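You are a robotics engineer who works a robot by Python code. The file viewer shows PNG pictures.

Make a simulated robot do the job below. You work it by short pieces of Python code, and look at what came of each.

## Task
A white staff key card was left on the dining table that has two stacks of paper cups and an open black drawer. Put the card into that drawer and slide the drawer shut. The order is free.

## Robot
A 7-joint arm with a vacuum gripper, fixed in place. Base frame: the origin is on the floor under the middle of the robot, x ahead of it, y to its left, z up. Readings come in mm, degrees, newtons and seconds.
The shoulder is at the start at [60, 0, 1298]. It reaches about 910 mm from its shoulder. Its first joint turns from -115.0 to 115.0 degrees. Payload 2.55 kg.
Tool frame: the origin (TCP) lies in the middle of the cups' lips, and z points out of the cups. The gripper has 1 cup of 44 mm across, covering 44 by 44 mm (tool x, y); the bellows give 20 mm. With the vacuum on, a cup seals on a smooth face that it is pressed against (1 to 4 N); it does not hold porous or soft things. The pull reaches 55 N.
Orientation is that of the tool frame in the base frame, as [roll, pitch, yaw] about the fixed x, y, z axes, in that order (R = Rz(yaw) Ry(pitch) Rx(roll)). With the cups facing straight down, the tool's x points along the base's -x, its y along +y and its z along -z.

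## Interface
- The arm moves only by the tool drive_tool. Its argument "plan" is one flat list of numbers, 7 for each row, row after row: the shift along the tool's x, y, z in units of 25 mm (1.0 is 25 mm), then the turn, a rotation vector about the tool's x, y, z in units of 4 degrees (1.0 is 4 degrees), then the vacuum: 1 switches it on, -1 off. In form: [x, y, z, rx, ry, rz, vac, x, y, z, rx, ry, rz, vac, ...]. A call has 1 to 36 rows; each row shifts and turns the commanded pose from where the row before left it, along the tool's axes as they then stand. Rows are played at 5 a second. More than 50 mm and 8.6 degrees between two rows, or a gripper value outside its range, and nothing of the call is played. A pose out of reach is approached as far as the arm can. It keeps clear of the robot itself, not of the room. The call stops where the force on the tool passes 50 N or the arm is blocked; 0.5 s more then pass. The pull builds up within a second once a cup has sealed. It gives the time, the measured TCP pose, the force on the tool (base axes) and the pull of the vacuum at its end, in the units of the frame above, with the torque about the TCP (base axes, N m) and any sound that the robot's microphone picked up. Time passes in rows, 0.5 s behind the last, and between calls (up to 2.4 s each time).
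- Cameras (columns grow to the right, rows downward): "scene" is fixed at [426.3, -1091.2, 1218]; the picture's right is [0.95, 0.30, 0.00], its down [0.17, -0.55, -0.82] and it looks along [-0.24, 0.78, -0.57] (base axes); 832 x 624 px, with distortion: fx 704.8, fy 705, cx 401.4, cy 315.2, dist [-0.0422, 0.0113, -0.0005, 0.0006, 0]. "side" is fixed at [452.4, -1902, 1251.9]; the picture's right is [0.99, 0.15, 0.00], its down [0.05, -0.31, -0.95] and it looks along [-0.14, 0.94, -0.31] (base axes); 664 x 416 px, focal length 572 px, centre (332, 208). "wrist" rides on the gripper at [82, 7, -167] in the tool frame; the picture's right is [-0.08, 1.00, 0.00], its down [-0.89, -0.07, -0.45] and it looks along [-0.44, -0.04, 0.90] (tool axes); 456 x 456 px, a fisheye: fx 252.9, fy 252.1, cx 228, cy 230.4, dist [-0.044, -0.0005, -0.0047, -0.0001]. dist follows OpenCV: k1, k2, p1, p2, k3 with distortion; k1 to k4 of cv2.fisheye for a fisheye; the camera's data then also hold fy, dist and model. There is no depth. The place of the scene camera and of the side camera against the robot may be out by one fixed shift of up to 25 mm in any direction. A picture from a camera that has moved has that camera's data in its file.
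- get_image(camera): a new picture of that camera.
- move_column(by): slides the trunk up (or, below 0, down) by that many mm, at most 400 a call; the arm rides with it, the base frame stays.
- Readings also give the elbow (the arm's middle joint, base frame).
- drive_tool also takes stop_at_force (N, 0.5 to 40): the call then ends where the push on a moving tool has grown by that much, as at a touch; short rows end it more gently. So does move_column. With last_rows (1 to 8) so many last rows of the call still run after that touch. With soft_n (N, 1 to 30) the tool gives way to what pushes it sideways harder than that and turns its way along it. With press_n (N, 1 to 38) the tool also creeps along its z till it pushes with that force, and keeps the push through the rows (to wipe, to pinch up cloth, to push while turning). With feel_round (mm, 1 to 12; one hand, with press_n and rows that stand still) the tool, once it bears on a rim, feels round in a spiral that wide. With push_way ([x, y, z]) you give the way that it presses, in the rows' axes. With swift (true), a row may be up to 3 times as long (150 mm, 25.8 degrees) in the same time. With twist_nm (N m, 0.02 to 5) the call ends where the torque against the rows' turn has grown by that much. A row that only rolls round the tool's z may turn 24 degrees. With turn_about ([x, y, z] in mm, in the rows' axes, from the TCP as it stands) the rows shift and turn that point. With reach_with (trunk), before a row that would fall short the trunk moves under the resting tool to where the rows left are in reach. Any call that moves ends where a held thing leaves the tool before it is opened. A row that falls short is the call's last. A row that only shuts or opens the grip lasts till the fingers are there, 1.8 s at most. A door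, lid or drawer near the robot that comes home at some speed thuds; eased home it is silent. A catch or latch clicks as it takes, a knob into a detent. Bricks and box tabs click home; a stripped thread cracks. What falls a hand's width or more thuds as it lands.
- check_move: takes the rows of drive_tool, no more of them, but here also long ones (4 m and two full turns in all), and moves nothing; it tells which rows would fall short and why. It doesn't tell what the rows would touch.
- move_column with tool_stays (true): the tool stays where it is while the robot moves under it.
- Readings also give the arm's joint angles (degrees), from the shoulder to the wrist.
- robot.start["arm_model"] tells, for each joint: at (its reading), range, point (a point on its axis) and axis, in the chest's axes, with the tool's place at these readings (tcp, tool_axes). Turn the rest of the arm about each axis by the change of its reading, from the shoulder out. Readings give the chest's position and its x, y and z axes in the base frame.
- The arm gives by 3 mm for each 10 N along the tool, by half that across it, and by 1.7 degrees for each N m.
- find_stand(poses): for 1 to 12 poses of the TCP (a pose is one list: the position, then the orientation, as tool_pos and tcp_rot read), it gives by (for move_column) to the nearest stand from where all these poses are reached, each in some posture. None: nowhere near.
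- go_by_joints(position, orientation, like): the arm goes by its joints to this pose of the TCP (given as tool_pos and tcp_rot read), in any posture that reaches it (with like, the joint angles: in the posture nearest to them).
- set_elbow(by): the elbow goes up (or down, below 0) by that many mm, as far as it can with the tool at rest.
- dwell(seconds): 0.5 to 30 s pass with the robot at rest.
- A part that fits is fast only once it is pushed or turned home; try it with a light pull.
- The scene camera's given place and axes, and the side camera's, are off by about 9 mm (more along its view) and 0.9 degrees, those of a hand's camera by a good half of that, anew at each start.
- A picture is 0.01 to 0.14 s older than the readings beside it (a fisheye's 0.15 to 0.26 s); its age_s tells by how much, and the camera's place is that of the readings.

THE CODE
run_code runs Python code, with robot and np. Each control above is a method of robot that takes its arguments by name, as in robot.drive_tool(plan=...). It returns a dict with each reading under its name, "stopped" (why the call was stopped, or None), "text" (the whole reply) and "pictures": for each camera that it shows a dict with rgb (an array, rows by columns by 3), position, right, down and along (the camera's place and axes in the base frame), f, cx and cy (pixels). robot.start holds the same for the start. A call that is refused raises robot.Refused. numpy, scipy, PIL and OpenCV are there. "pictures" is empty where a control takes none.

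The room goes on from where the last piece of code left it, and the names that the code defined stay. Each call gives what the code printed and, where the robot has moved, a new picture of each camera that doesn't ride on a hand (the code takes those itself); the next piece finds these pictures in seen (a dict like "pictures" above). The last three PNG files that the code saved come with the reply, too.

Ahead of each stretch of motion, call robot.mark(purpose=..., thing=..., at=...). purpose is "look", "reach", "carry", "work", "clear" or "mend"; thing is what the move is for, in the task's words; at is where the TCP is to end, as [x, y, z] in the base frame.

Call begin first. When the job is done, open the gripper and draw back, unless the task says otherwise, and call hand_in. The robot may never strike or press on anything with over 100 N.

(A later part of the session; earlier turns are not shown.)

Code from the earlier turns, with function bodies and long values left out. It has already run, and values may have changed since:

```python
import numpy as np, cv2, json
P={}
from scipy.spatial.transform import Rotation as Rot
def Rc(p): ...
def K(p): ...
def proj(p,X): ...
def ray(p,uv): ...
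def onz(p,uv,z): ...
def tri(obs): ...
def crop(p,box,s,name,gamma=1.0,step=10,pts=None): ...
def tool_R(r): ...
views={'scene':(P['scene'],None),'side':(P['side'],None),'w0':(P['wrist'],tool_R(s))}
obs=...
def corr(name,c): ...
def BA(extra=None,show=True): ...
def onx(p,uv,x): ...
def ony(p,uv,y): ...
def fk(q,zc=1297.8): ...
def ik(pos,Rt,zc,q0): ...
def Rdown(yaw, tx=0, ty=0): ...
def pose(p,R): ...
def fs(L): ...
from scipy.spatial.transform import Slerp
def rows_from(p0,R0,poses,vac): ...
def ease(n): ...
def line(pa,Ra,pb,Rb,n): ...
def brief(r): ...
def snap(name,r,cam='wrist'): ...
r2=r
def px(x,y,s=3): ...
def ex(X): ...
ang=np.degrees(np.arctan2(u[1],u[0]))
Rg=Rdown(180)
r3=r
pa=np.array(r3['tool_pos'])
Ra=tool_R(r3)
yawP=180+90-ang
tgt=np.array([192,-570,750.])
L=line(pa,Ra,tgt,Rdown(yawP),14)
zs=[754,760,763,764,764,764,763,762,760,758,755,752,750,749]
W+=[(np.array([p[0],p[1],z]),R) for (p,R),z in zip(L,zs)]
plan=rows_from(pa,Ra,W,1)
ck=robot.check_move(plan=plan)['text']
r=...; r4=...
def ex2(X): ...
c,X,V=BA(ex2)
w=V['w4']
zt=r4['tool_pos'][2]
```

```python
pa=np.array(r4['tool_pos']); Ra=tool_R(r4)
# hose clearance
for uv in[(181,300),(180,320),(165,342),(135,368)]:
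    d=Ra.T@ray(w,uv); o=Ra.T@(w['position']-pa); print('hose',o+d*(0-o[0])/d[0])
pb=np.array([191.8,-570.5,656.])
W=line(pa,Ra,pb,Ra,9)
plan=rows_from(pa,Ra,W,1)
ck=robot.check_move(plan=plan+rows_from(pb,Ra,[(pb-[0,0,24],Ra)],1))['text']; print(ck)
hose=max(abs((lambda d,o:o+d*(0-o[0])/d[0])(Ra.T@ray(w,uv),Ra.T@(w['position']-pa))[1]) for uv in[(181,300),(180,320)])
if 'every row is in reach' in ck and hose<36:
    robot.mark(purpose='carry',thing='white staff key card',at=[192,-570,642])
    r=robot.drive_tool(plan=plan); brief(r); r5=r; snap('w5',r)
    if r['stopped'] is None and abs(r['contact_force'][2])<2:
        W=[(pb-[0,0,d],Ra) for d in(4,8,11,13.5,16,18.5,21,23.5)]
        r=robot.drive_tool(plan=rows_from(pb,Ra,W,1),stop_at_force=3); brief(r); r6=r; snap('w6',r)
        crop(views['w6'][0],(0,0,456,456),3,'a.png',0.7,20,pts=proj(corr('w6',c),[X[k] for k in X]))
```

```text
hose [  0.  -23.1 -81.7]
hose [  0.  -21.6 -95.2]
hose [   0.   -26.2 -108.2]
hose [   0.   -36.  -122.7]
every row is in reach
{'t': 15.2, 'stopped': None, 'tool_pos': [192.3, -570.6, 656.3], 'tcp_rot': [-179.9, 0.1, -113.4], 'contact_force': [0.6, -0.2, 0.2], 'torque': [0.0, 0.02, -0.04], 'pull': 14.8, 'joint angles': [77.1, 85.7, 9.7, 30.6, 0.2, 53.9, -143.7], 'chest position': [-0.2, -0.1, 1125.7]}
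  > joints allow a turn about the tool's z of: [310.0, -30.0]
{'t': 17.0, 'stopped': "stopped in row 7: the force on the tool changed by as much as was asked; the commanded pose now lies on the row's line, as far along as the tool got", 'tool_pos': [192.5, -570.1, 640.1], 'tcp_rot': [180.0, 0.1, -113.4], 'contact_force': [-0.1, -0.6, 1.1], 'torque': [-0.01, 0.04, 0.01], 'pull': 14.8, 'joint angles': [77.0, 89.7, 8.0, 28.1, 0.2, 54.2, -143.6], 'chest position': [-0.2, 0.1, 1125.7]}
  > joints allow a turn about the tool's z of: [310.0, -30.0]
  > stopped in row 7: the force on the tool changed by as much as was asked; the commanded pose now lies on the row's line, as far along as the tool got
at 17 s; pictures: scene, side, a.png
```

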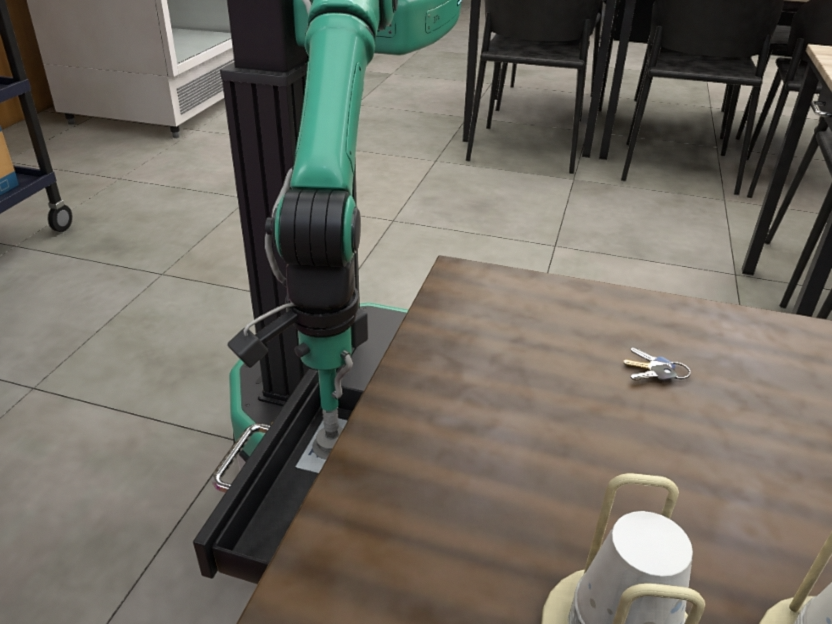

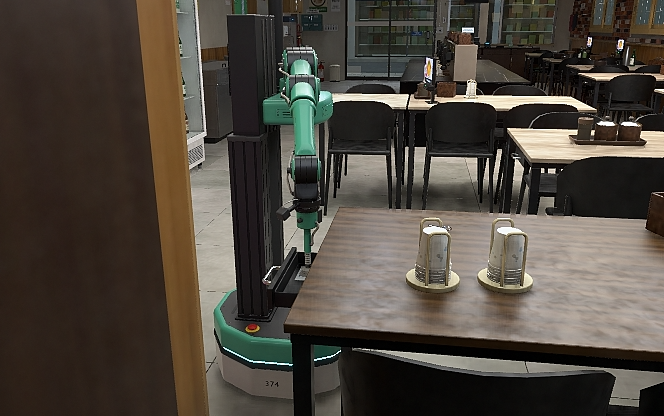

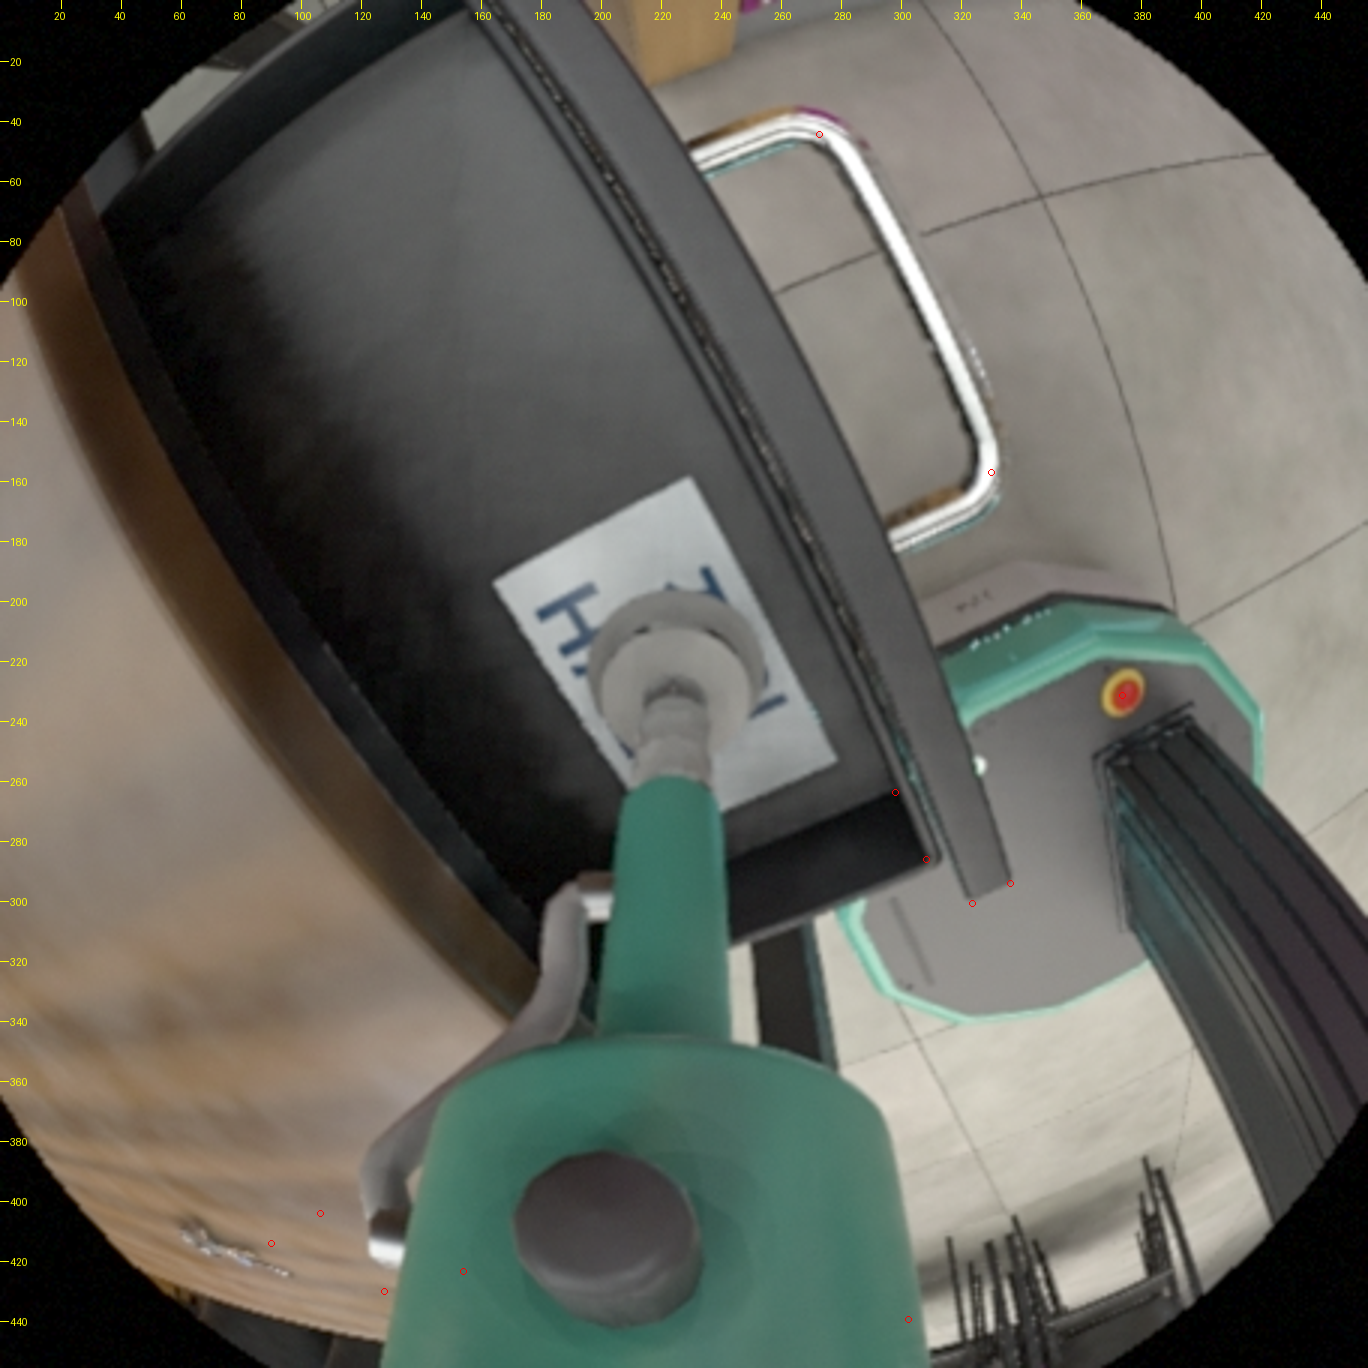

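```python
w=corr('w6',c)
for z in(700,690,683,675,672):
    print(z,[onz(w,px(*uv),z) for uv in[(102,220),(330,645),(540,955)]])
print('top edge',[onz(w,px(*uv),729.7) for uv in[(15,310),(200,670),(500,1015)]])
print('lower edge',[onz(w,px(*uv),708) for uv in[(60,210),(270,620),(530,975)]])
print('handle',[onz(w,px(*uv),659) for uv in[(720,153),(820,130),(915,270),(985,470),(920,527)]])
print('side cam apron', ony(V['side'],(290.3,334),-975), ony(V['side'],(283,323.5),-987),ony(V['side'],(283,332),-987))
crop(views['w6'][0],(0,20,200,340),4,'a.png',0.45,20)
crop(P['side'],(270,310,400,416),8,'b.png',0.5,10)
```

```text
700 [array([ 230.5, -729.3,  700. ]), array([ 230.3, -629.1,  700. ]), array([ 236.5, -551.2,  700. ])]
690 [array([ 237.5, -737.2,  690. ]), array([ 237.2, -627.9,  690. ]), array([ 244., -543.,  690.])]
683 [array([ 242.3, -742.7,  683. ]), array([ 242. , -627.1,  683. ]), array([ 249.2, -537.3,  683. ])]
675 [array([ 247.8, -749.1,  675. ]), array([ 247.5, -626.2,  675. ]), array([ 255.2, -530.8,  675. ])]
672 [array([ 249.9, -751.5,  672. ]), array([ 249.6, -625.8,  672. ]), array([ 257.4, -528.3,  672. ])]
top edge [array([ 232.9, -709.6,  729.7]), array([ 231.8, -640.3,  729.7]), array([ 230.3, -565.2,  729.7])]
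lower edge [array([ 233.8, -736.1,  708. ]), array([ 232.3, -639.2,  708. ]), array([ 236.1, -553.5,  708. ])]
handle [array([ 129.6, -675.4,  659. ]), array([ 108.9, -672.4,  659. ]), array([ 105.5, -637.2,  659. ]), array([ 108.9, -592.1,  659. ]), array([ 127.5, -586.4,  659. ])]
side cam apron [ 243.4 -975.   700.4] [ 233.2 -987.   727.9] [ 232.7 -987.   710.4]
at 17 s; pictures: a.png, b.png
```

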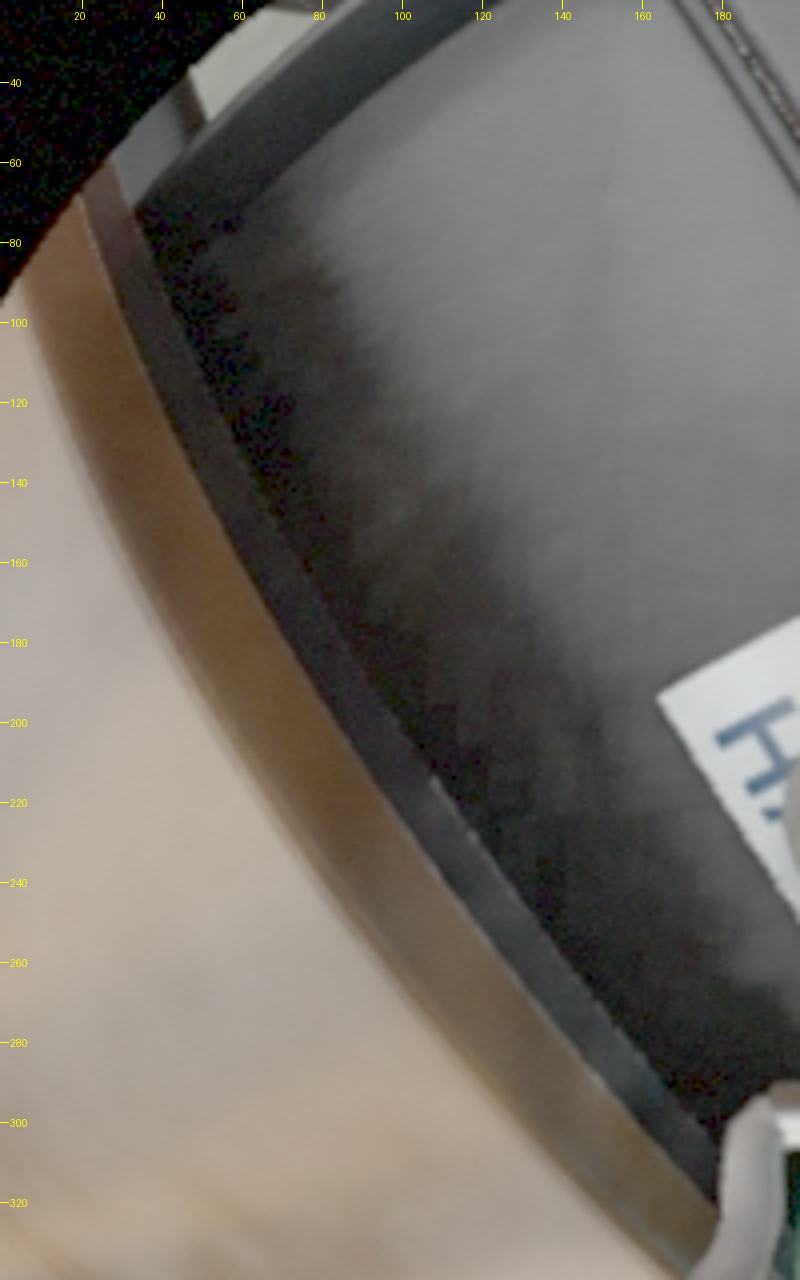

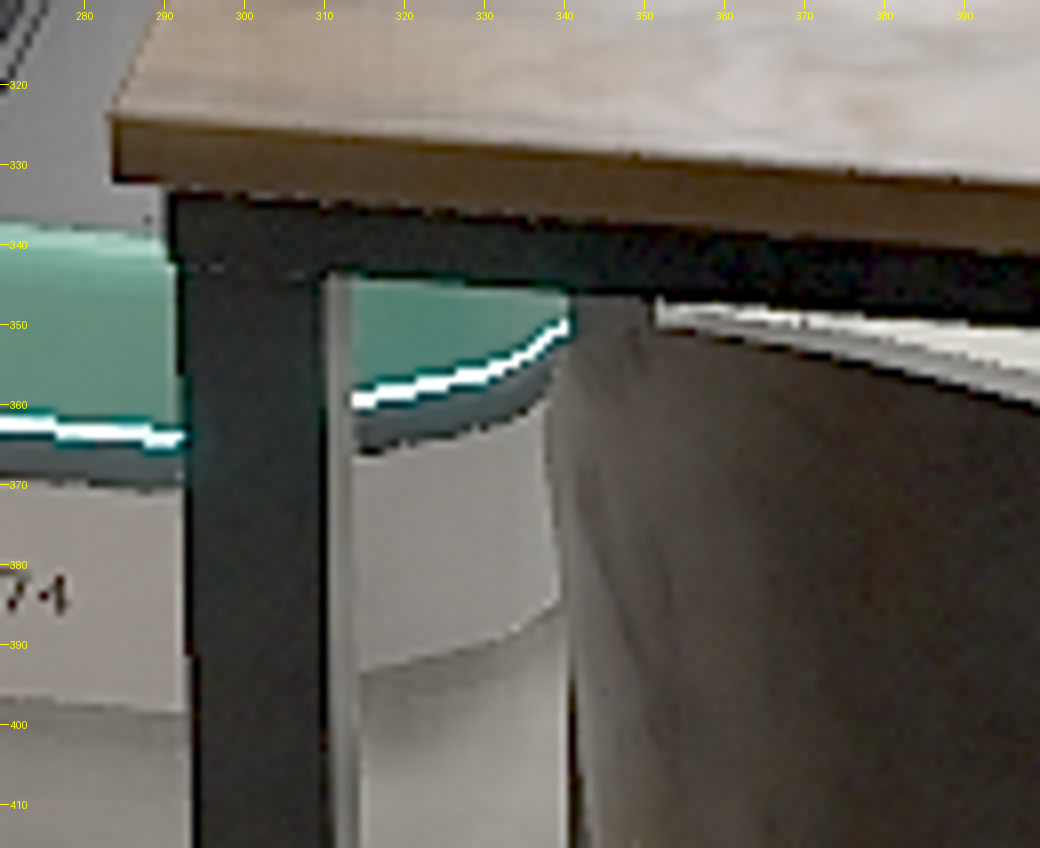

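```python
for yaw,tx,ty in[(190,22,0),(190,22,5),(200,22,5),(190,25,5),(195,25,8),(205,20,5)]:
    q=np.array(r6['joint angles']); out=[]
    for x in(100,160,235):
        q,e=ik(np.array([x,-548,648.]),Rdown(yaw,tx,ty),1120,np.array([90,75,15,50,40,45,-140.]) if x==100 else q); out.append((q.round(0).tolist(),round(float(e),1)))
    print(yaw,tx,ty,out)
pa=np.array(r6['tool_pos']); Ra=tool_R(r6)
W=[(pa,Ra)]*3+[(pa+[0,0,2],Ra),(pa+[0,0,8],Ra),(pa+[0,1,22],Ra),(pa+[-1,3,40],Ra),(pa+[-3,5,56],Ra),(pa+[-5,6,64],Ra)]
robot.mark(purpose='clear',thing='white staff key card',at=[187,-564,704])
r=robot.drive_tool(plan=rows_from(pa,Ra,W,-1)); brief(r); r7=r; snap('w7',r)
crop(views['w7'][0],(0,0,456,456),2,'a.png',0.7,20)
```

```text
190 22 0 [([96.0, 80.0, 11.0, 46.0, 29.0, 49.0, -127.0], 0.0), ([90.0, 79.0, 12.0, 47.0, 31.0, 46.0, -123.0], 0.0), ([82.0, 81.0, 11.0, 46.0, 32.0, 45.0, -116.0], 0.0)]
190 22 5 [([97.0, 74.0, 16.0, 53.0, 36.0, 41.0, -135.0], 0.0), ([90.0, 73.0, 16.0, 54.0, 38.0, 38.0, -131.0], 0.0), ([82.0, 74.0, 15.0, 53.0, 38.0, 36.0, -123.0], 0.0)]
200 22 5 [([97.0, 73.0, 17.0, 52.0, 36.0, 41.0, -145.0], 0.0), ([90.0, 73.0, 17.0, 53.0, 38.0, 38.0, -140.0], 0.0), ([82.0, 74.0, 16.0, 52.0, 38.0, 36.0, -133.0], 0.0)]
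190 25 5 [([98.0, 75.0, 16.0, 51.0, 39.0, 43.0, -138.0], 0.0), ([92.0, 74.0, 17.0, 53.0, 41.0, 40.0, -135.0], 0.0), ([84.0, 75.0, 16.0, 52.0, 43.0, 37.0, -128.0], 0.0)]
195 25 8 [([98.0, 72.0, 19.0, 53.0, 44.0, 39.0, -149.0], 0.0), ([92.0, 71.0, 20.0, 55.0, 46.0, 36.0, -145.0], 0.0), ([83.0, 71.0, 19.0, 54.0, 48.0, 33.0, -139.0], 0.0)]
205 20 5 [([96.0, 73.0, 17.0, 53.0, 33.0, 39.0, -147.0], 0.0), ([89.0, 72.0, 18.0, 54.0, 35.0, 37.0, -142.0], 0.0), ([81.0, 74.0, 16.0, 52.0, 35.0, 35.0, -134.0], 0.0)]
{'t': 19.4, 'stopped': None, 'tool_pos': [188.1, -564.4, 704.8], 'tcp_rot': [-179.9, 0.1, -113.4], 'contact_force': [0.4, 0.4, 0.3], 'torque': [0.01, 0.01, 0.0], 'pull': 0.1, 'joint angles': [77.3, 71.9, 12.3, 44.7, 0.2, 50.9, -143.9], 'chest position': [1.2, 0.1, 1120.8]}
  > joints allow a turn about the tool's z of: [310.0, -30.0]
at 19 s; pictures: scene, side, a.png
```

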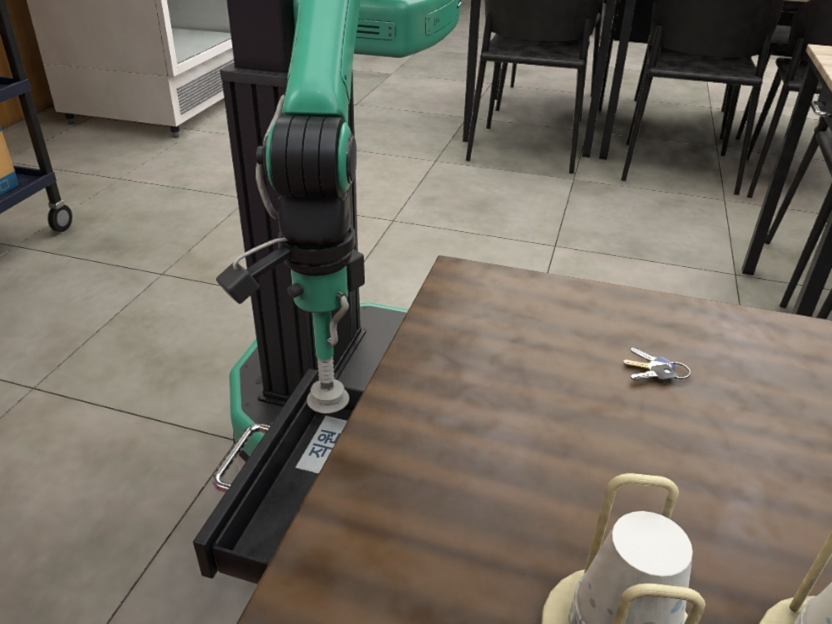

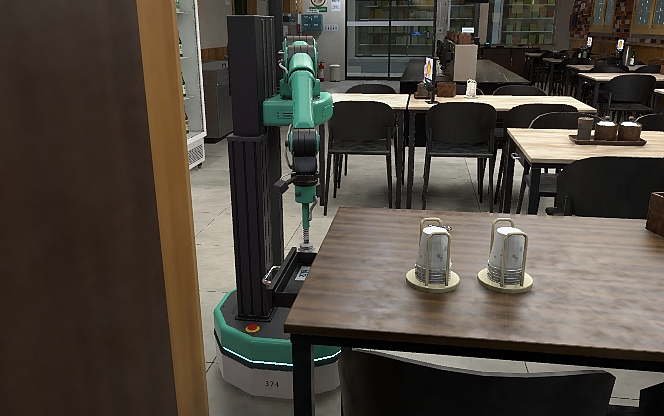

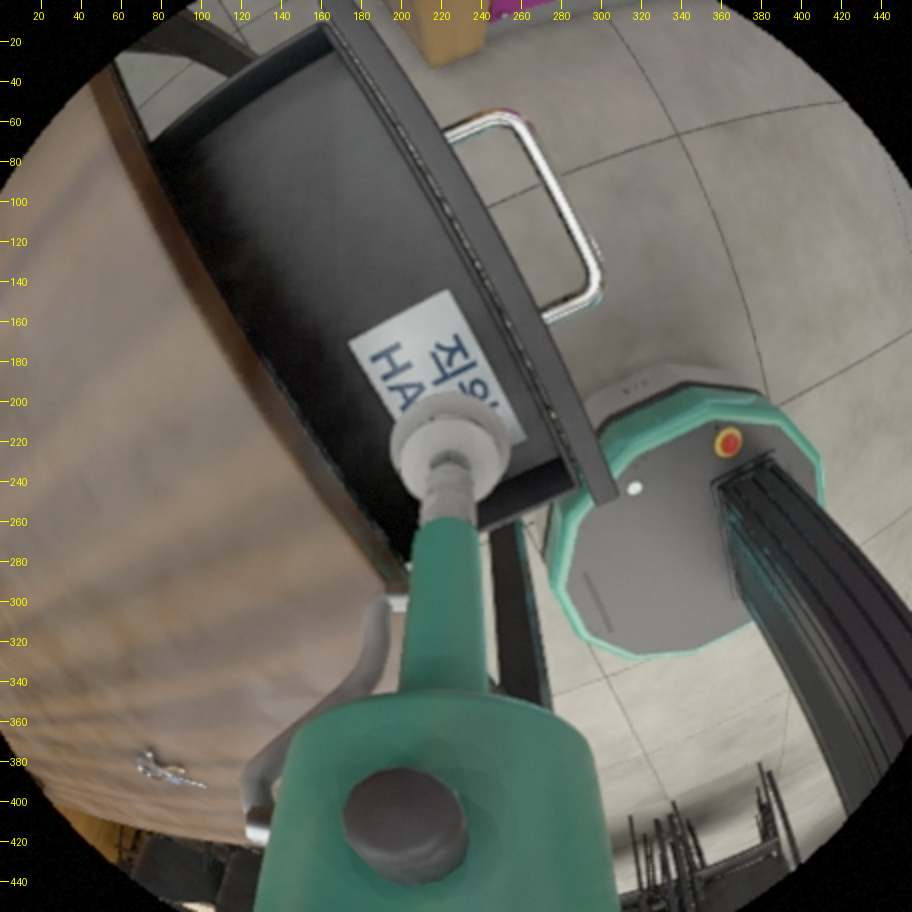

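```python
from scipy.interpolate import CubicSpline
pa=np.array(r7['tool_pos']); Ra=tool_R(r7); Rp=Rdown(200,24,3)
wp=np.array([pa,[155,-558,711],[118,-551,705],[101,-548,683],[100,-548,662],[105,-548,649]])
sl=np.r_[0,np.cumsum(np.linalg.norm(np.diff(wp,axis=0),axis=1))]; cs=CubicSpline(sl/sl[-1],wp,bc_type='natural')
n=13; sp=Slerp([0,1],Rot.from_matrix([Ra,Rp]))
W=[(cs(u),sp(min(u,1)).as_matrix()) for u in ease(n)]
th=np.linspace(0,2*np.pi,48); lip=22*np.c_[np.cos(th),np.sin(th),0*th]
def gap(p,R):
    Q=p+lip@R.T; d=np.maximum(np.maximum([138,-760,632]-Q,Q-[150,-501,683]),0); return np.linalg.norm(d,axis=1).min()
print([round(gap(p,R)) for p,R in W])
plan=rows_from(pa,Ra,W,-1); pp=wp[-1]
ck=robot.check_move(plan=plan+rows_from(pp,Rp,[([170,-548,649],Rp),([240,-548,649],Rp)],-1))['text']; print(ck)
if 'every row is in reach' in ck and min(gap(p,R) for p,R in W)>11:
    robot.mark(purpose='reach',thing='black drawer',at=[105,-548,649])
    r=robot.drive_tool(plan=plan); brief(r); r8=r; snap('w8',r)
    crop(views['w8'][0],(0,0,456,456),3,'a.png',0.6,20,pts=proj(corr('w8',c),[X[k] for k in X]))
```

```text
[26, 25, 24, 25, 27, 27, 25, 19, 18, 18, 16, 14, 13]
every row is in reach
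{'t': 22.2, 'stopped': None, 'tool_pos': [104.8, -548.2, 649.8], 'tcp_rot': [-168.9, 21.3, -158.1], 'contact_force': [0.3, 0.2, 0.1], 'torque': [-0.02, 0.02, 0.0], 'pull': 0.1, 'joint angles': [96.9, 75.1, 17.8, 46.8, 34.5, 45.8, -142.2], 'chest position': [-0.8, -1.5, 1120.4]}
  > joints allow a turn about the tool's z of: [310.0, -30.0]
at 22 s; pictures: scene, side, a.png
```

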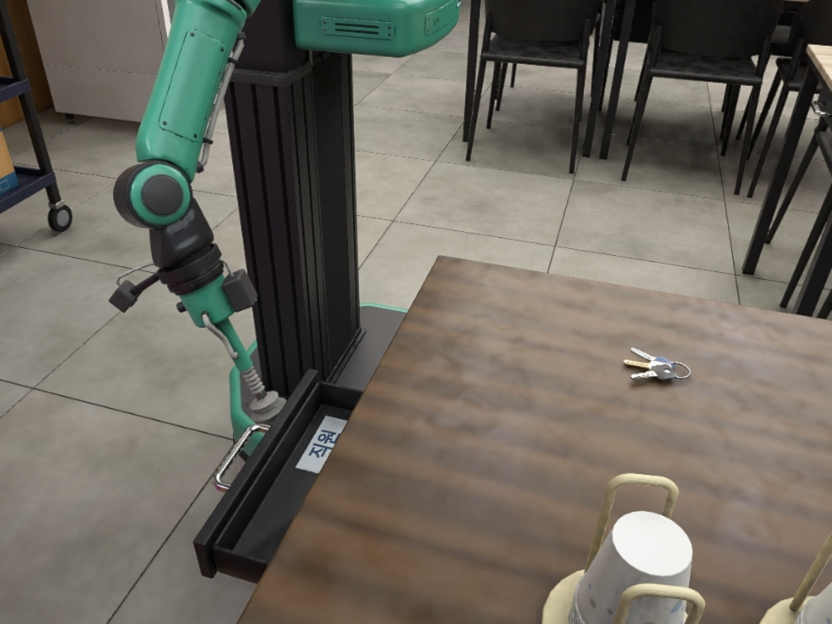

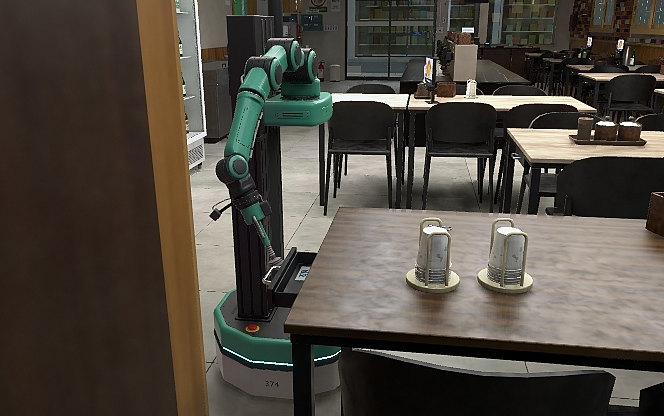

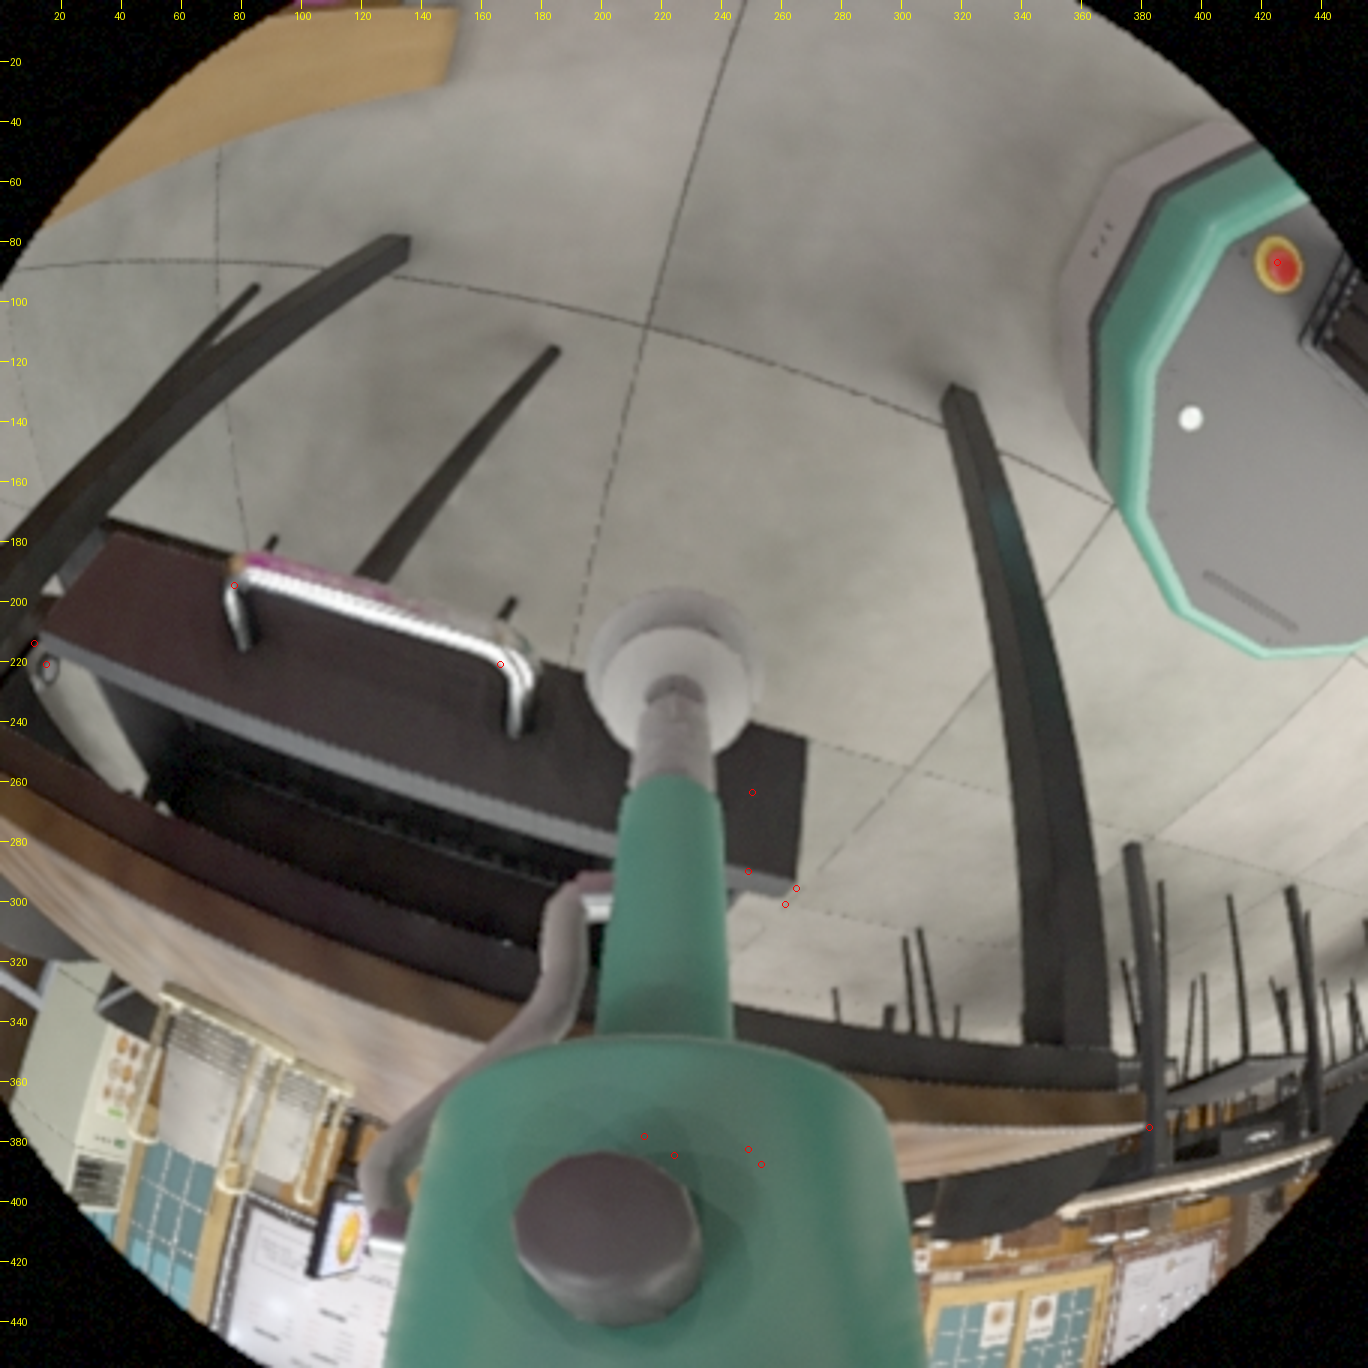

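```python
pa=np.array(r8['tool_pos']); Ra=tool_R(r8)
xs=[110,115,120,125]+list(range(135,206,10))+[209,212.5,215.5,218.5,221,223.5,226,228.5,231,233.5,236,238.5]
W=[([x,pa[1],pa[2]],Ra) for x in xs]
robot.mark(purpose='work',thing='black drawer',at=[224,-548,650])
r=robot.drive_tool(plan=rows_from(pa,Ra,W,-1),stop_at_force=12); brief(r); r9=r; snap('w9',r)
crop(views['w9'][0],(0,0,456,456),3,'a.png',0.55,20)
```

```text
{'t': 29.1, 'stopped': None, 'tool_pos': [232.4, -549.2, 650.4], 'tcp_rot': [-168.8, 21.3, -158.3], 'contact_force': [-10.4, -1.5, -2.2], 'torque': [-0.02, -0.07, 0.03], 'pull': 0.1, 'joint angles': [83.2, 75.4, 17.8, 46.2, 37.0, 40.8, -131.4], 'chest position': [-0.2, -1.1, 1121.0]}
  > joints allow a turn about the tool's z of: [300.0, -40.0]
  > heard: thud
at 29 s; pictures: scene, side, a.png
```

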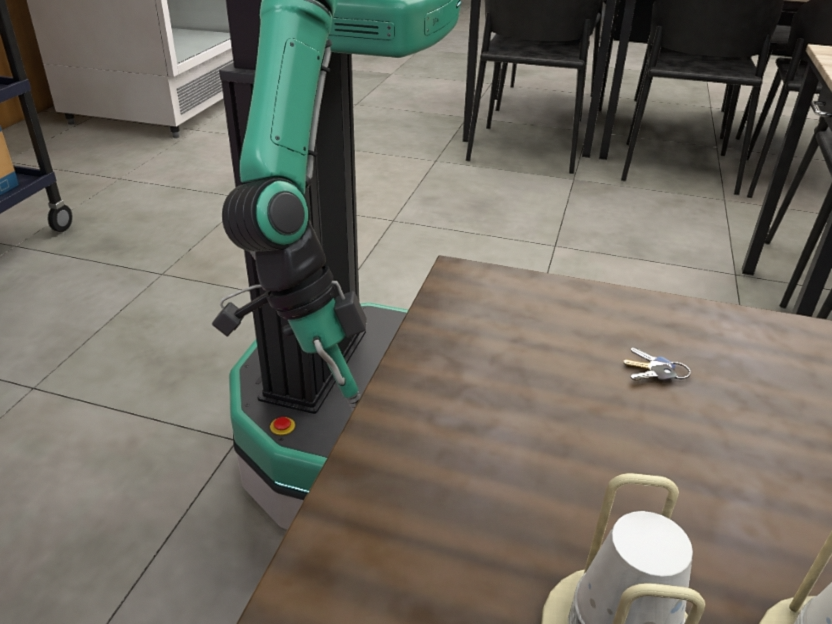

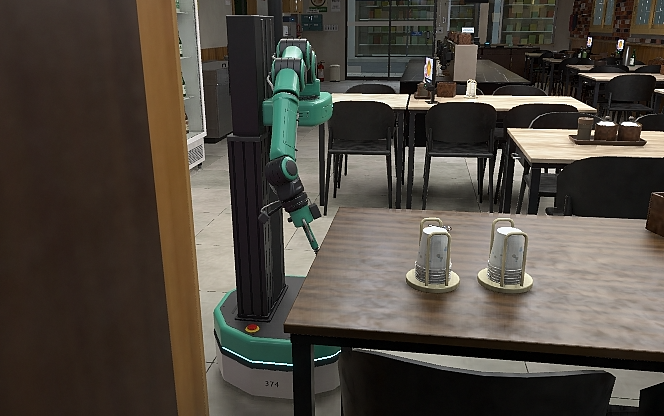

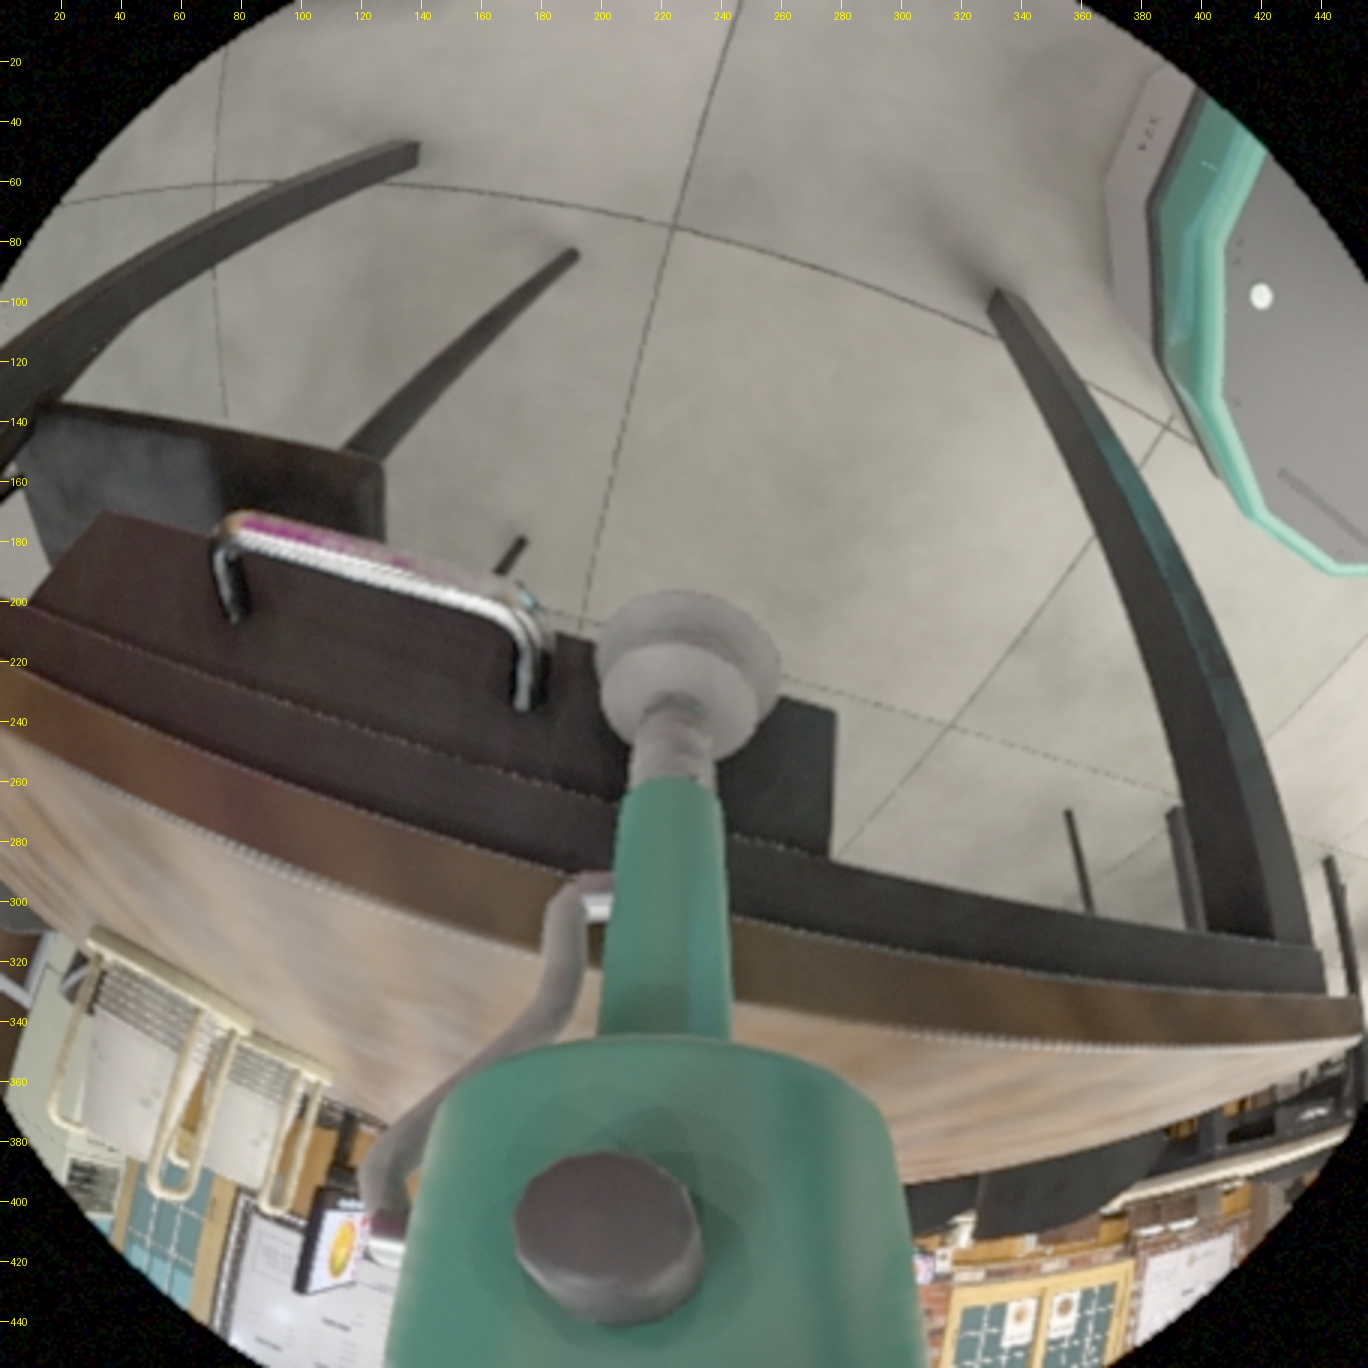

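```python
w8=corr('w8',c); w9=corr('w9',c)
A=onx(w8,px(796,879),138.3); B=onx(w8,px(808,739),138.3); C=onx(w8,px(113,533),139.2)
print('open corners',A,B,C)
print('shut corners (same z)',onz(w9,px(831,858),A[2]),onz(w9,px(837,711),B[2]),onz(w9,px(105,511),C[2]))
# apron lower edge: seen from both places
for x in(240,243,246,249):
    print(x,'w8',[onx(w8,px(*uv),x)[2].round(1) for uv in[(300,883),(520,950),(900,1030)]],'w9',[onx(w9,px(*uv),x)[2].round(1) for uv in[(300,714),(560,787),(1000,895)]],'w6',onx(corr('w6',c),px(330,645),x)[2].round(1))
crop(views['w9'][0],(220,210,330,320),9,'a.png',0.45,10)
crop(views['w9'][0],(0,150,120,270),8,'b.png',0.45,10)
```

```text
open corners [ 138.3 -502.5  679.2] [ 138.3 -502.2  630.7] [ 139.2 -763.5  626.2]
shut corners (same z) [ 250.5 -501.3  679.2] [ 249.6 -502.   630.7] [ 256.9 -768.5  626.2]
240 w8 [np.float64(686.2), np.float64(683.6), np.float64(684.2)] w9 [np.float64(687.8), np.float64(685.6), np.float64(685.4)] w6 685.9
243 w8 [np.float64(685.3), np.float64(682.6), np.float64(683.2)] w9 [np.float64(686.1), np.float64(683.8), np.float64(683.5)] w6 681.5
246 w8 [np.float64(684.3), np.float64(681.7), np.float64(682.2)] w9 [np.float64(684.3), np.float64(682.0), np.float64(681.7)] w6 677.2
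249 w8 [np.float64(683.3), np.float64(680.7), np.float64(681.2)] w9 [np.float64(682.5), np.float64(680.2), np.float64(679.9)] w6 672.8
at 29 s; pictures: a.png, b.png
```

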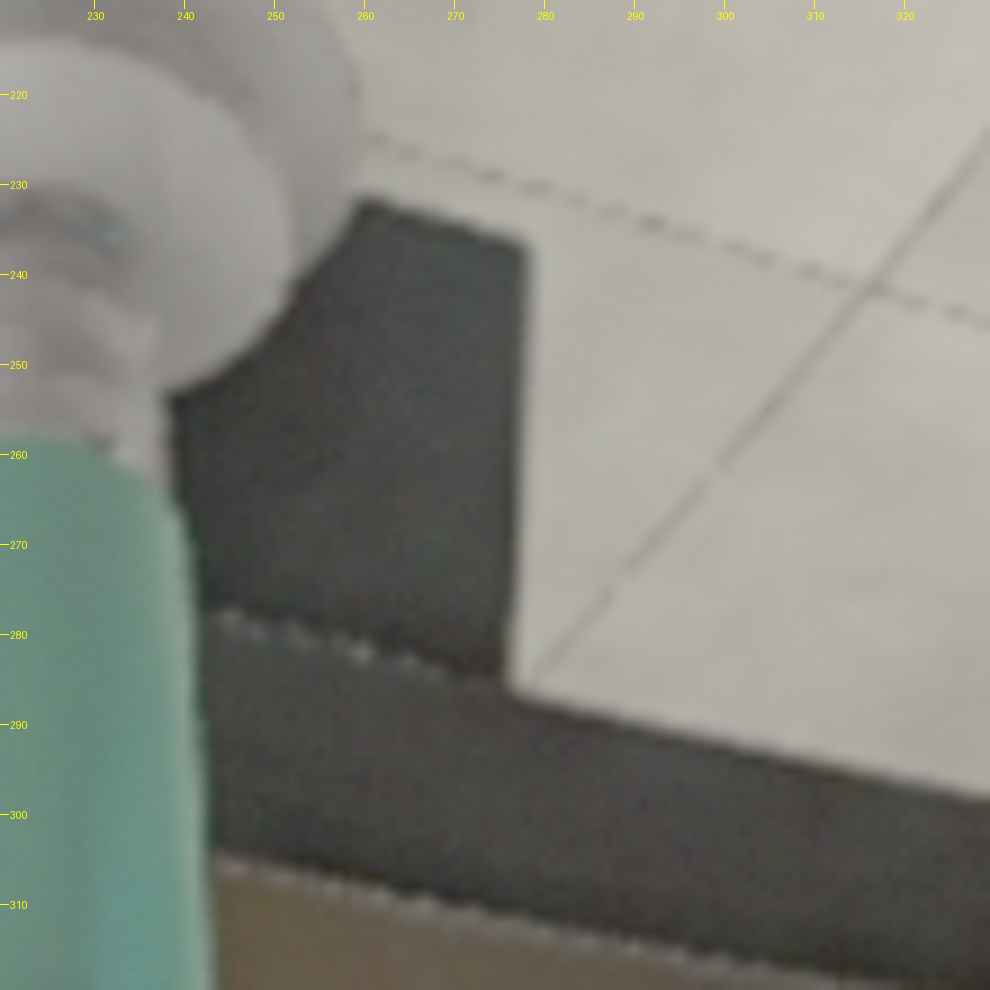

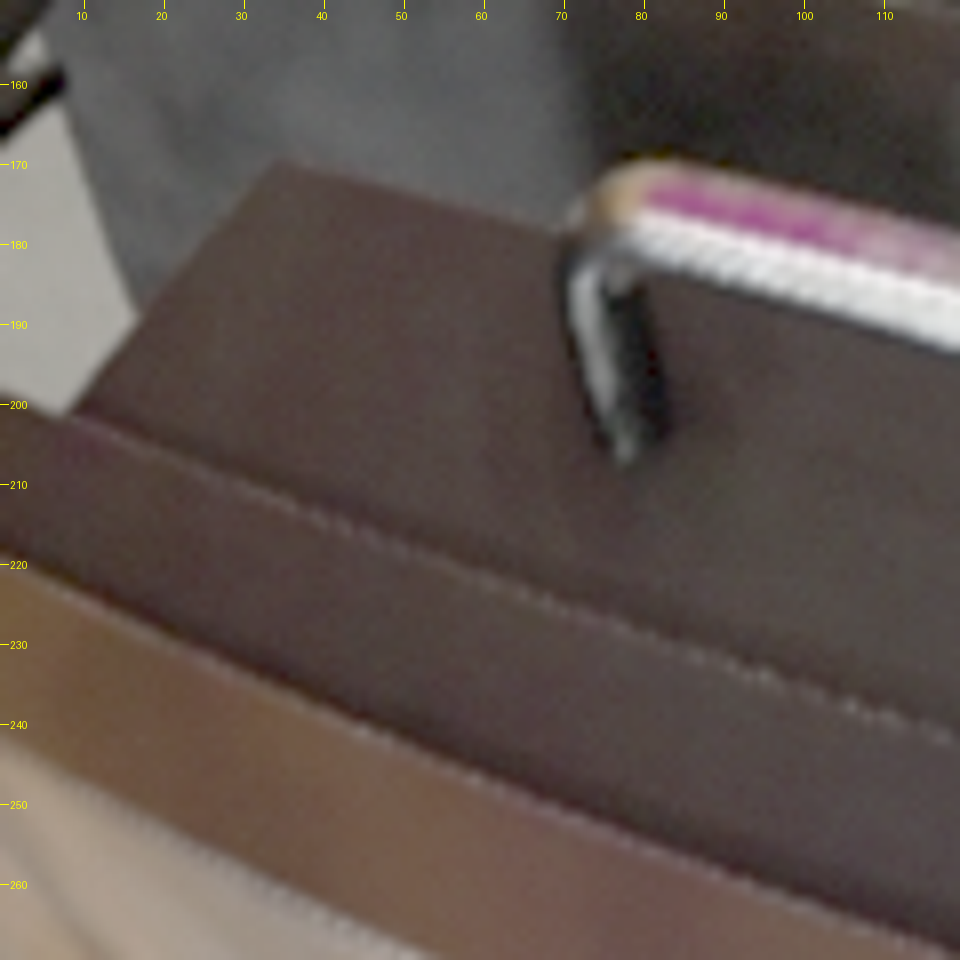

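```python
pa=np.array([238.5,-548.2,649.8]); Ra=tool_R(r8)   # commanded pose
wp=np.array([pa,[205,-548,652],[170,-545,677],[135,-538,745]])
sl=np.r_[0,np.cumsum(np.linalg.norm(np.diff(wp,axis=0),axis=1))]; cs=CubicSpline(sl/sl[-1],wp,bc_type='natural')
W=[(cs(u),Ra) for u in ease(9)]
plan=rows_from(pa,Ra,W,-1)
ck=robot.check_move(plan=plan)['text']; print(ck)
if 'every row is in reach' in ck:
    robot.mark(purpose='clear',thing='black drawer',at=[135,-538,745])
    r=robot.drive_tool(plan=plan); brief(r); r10=r; snap('w10',r)
    wq=corr('w10',c)
    crop(views['w10'][0],(0,0,456,456),3,'a.png',0.6,20,pts=proj(wq,[[249.6,-502,630.7],[250.5,-763,628],X['hF']+[111,0,0],X['hN']+[111,0,0]]))
```

```text
every row is in reach
{'t': 31.2, 'stopped': None, 'tool_pos': [132.8, -539.0, 744.6], 'tcp_rot': [-168.6, 21.4, -158.3], 'contact_force': [0.0, 0.2, -0.4], 'torque': [0.03, -0.03, -0.01], 'pull': 0.0, 'joint angles': [94.0, 57.8, 19.9, 62.2, 35.6, 44.5, -140.4], 'chest position': [-1.0, -1.3, 1131.8]}
  > joints allow a turn about the tool's z of: [310.0, -30.0]
at 31 s; pictures: scene, side, a.png
```

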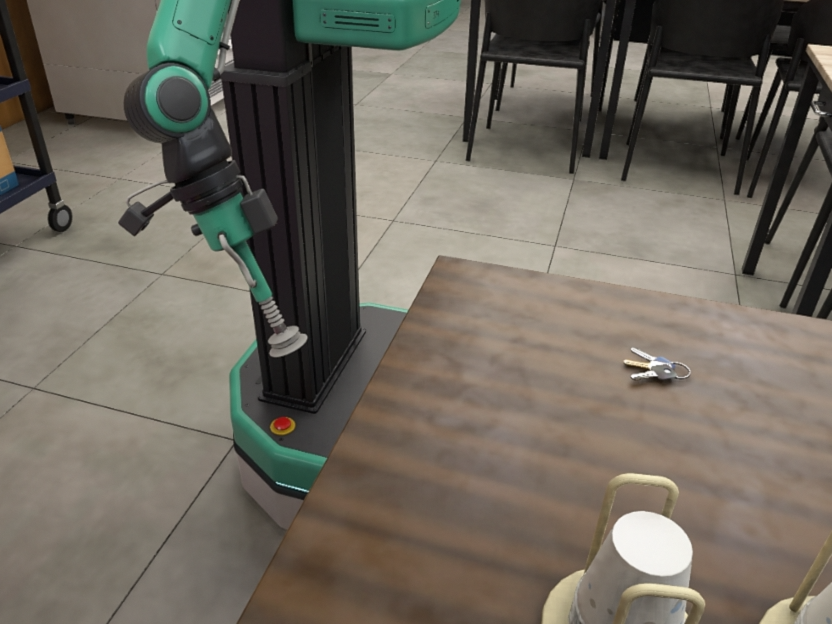

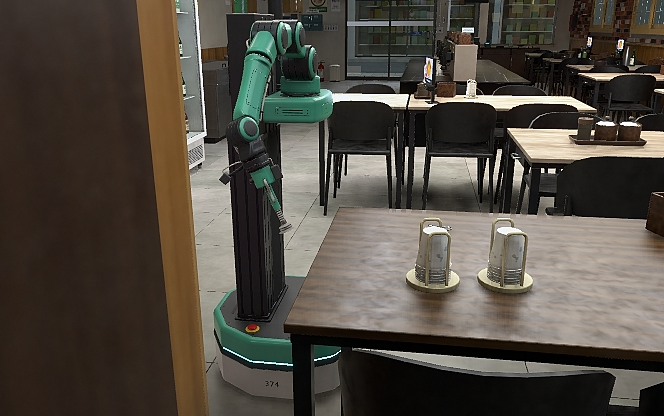

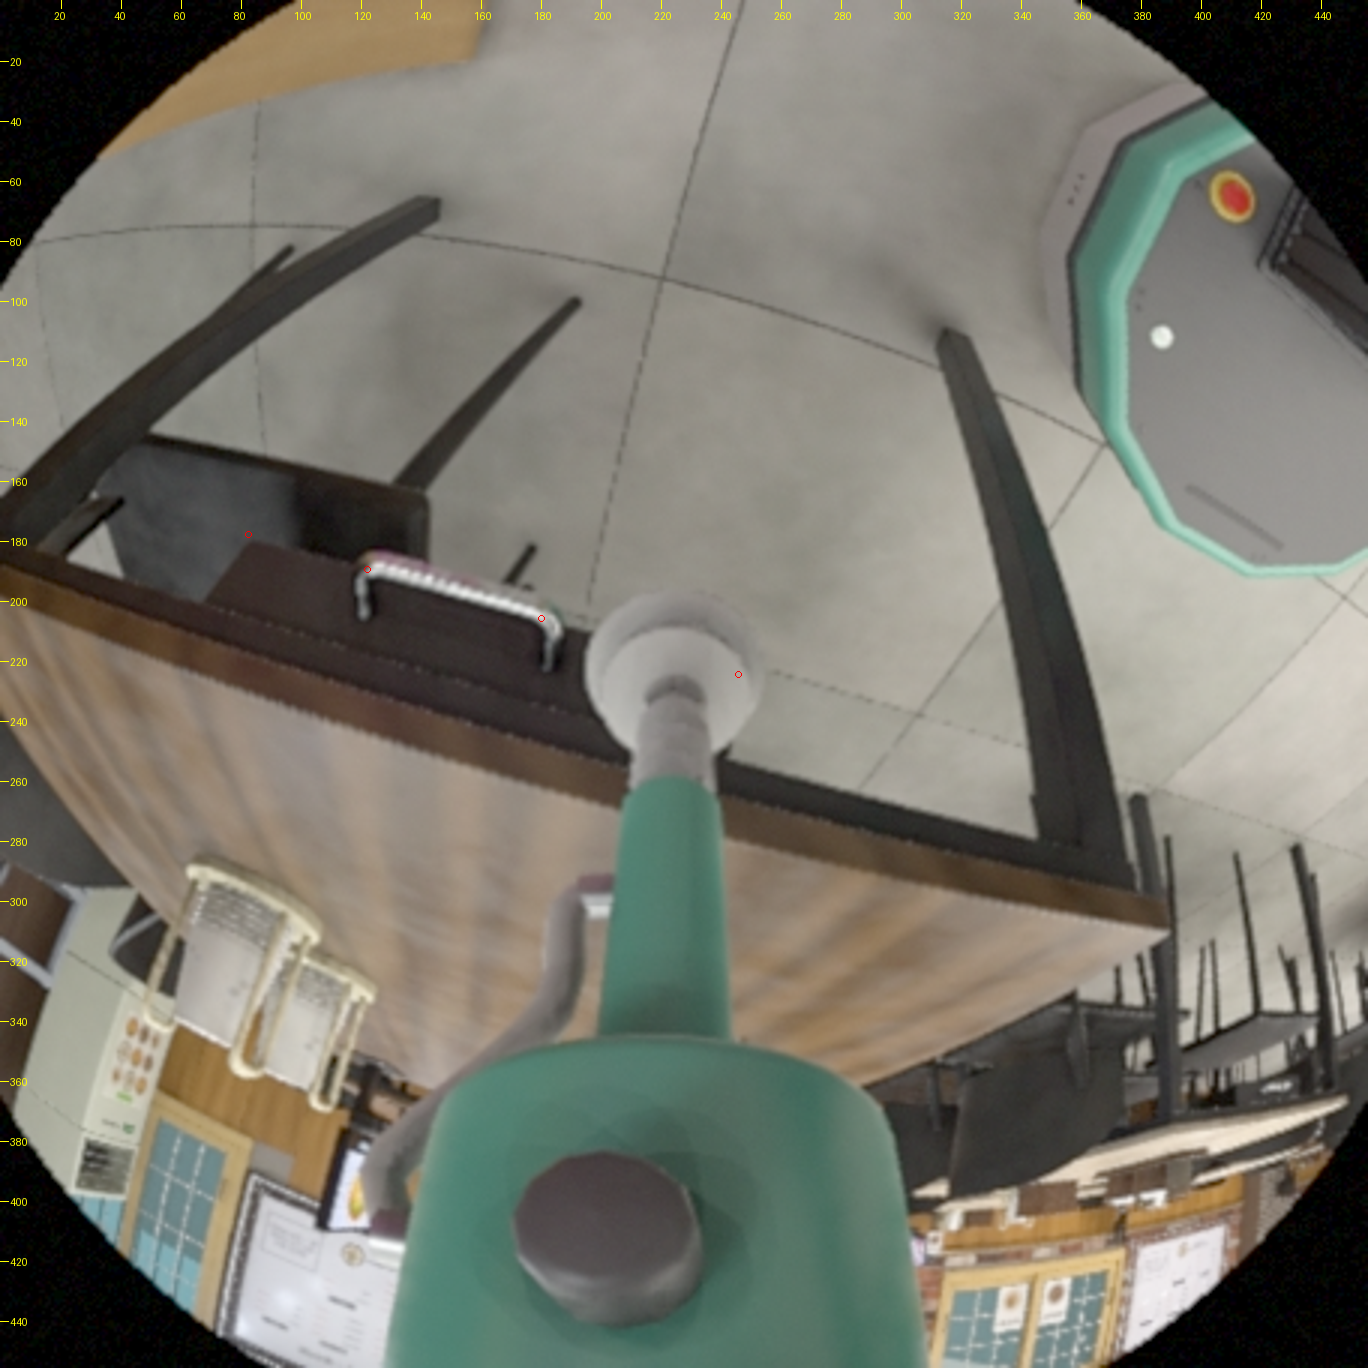

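Request:
hand_in()

```text
Handed in.
```

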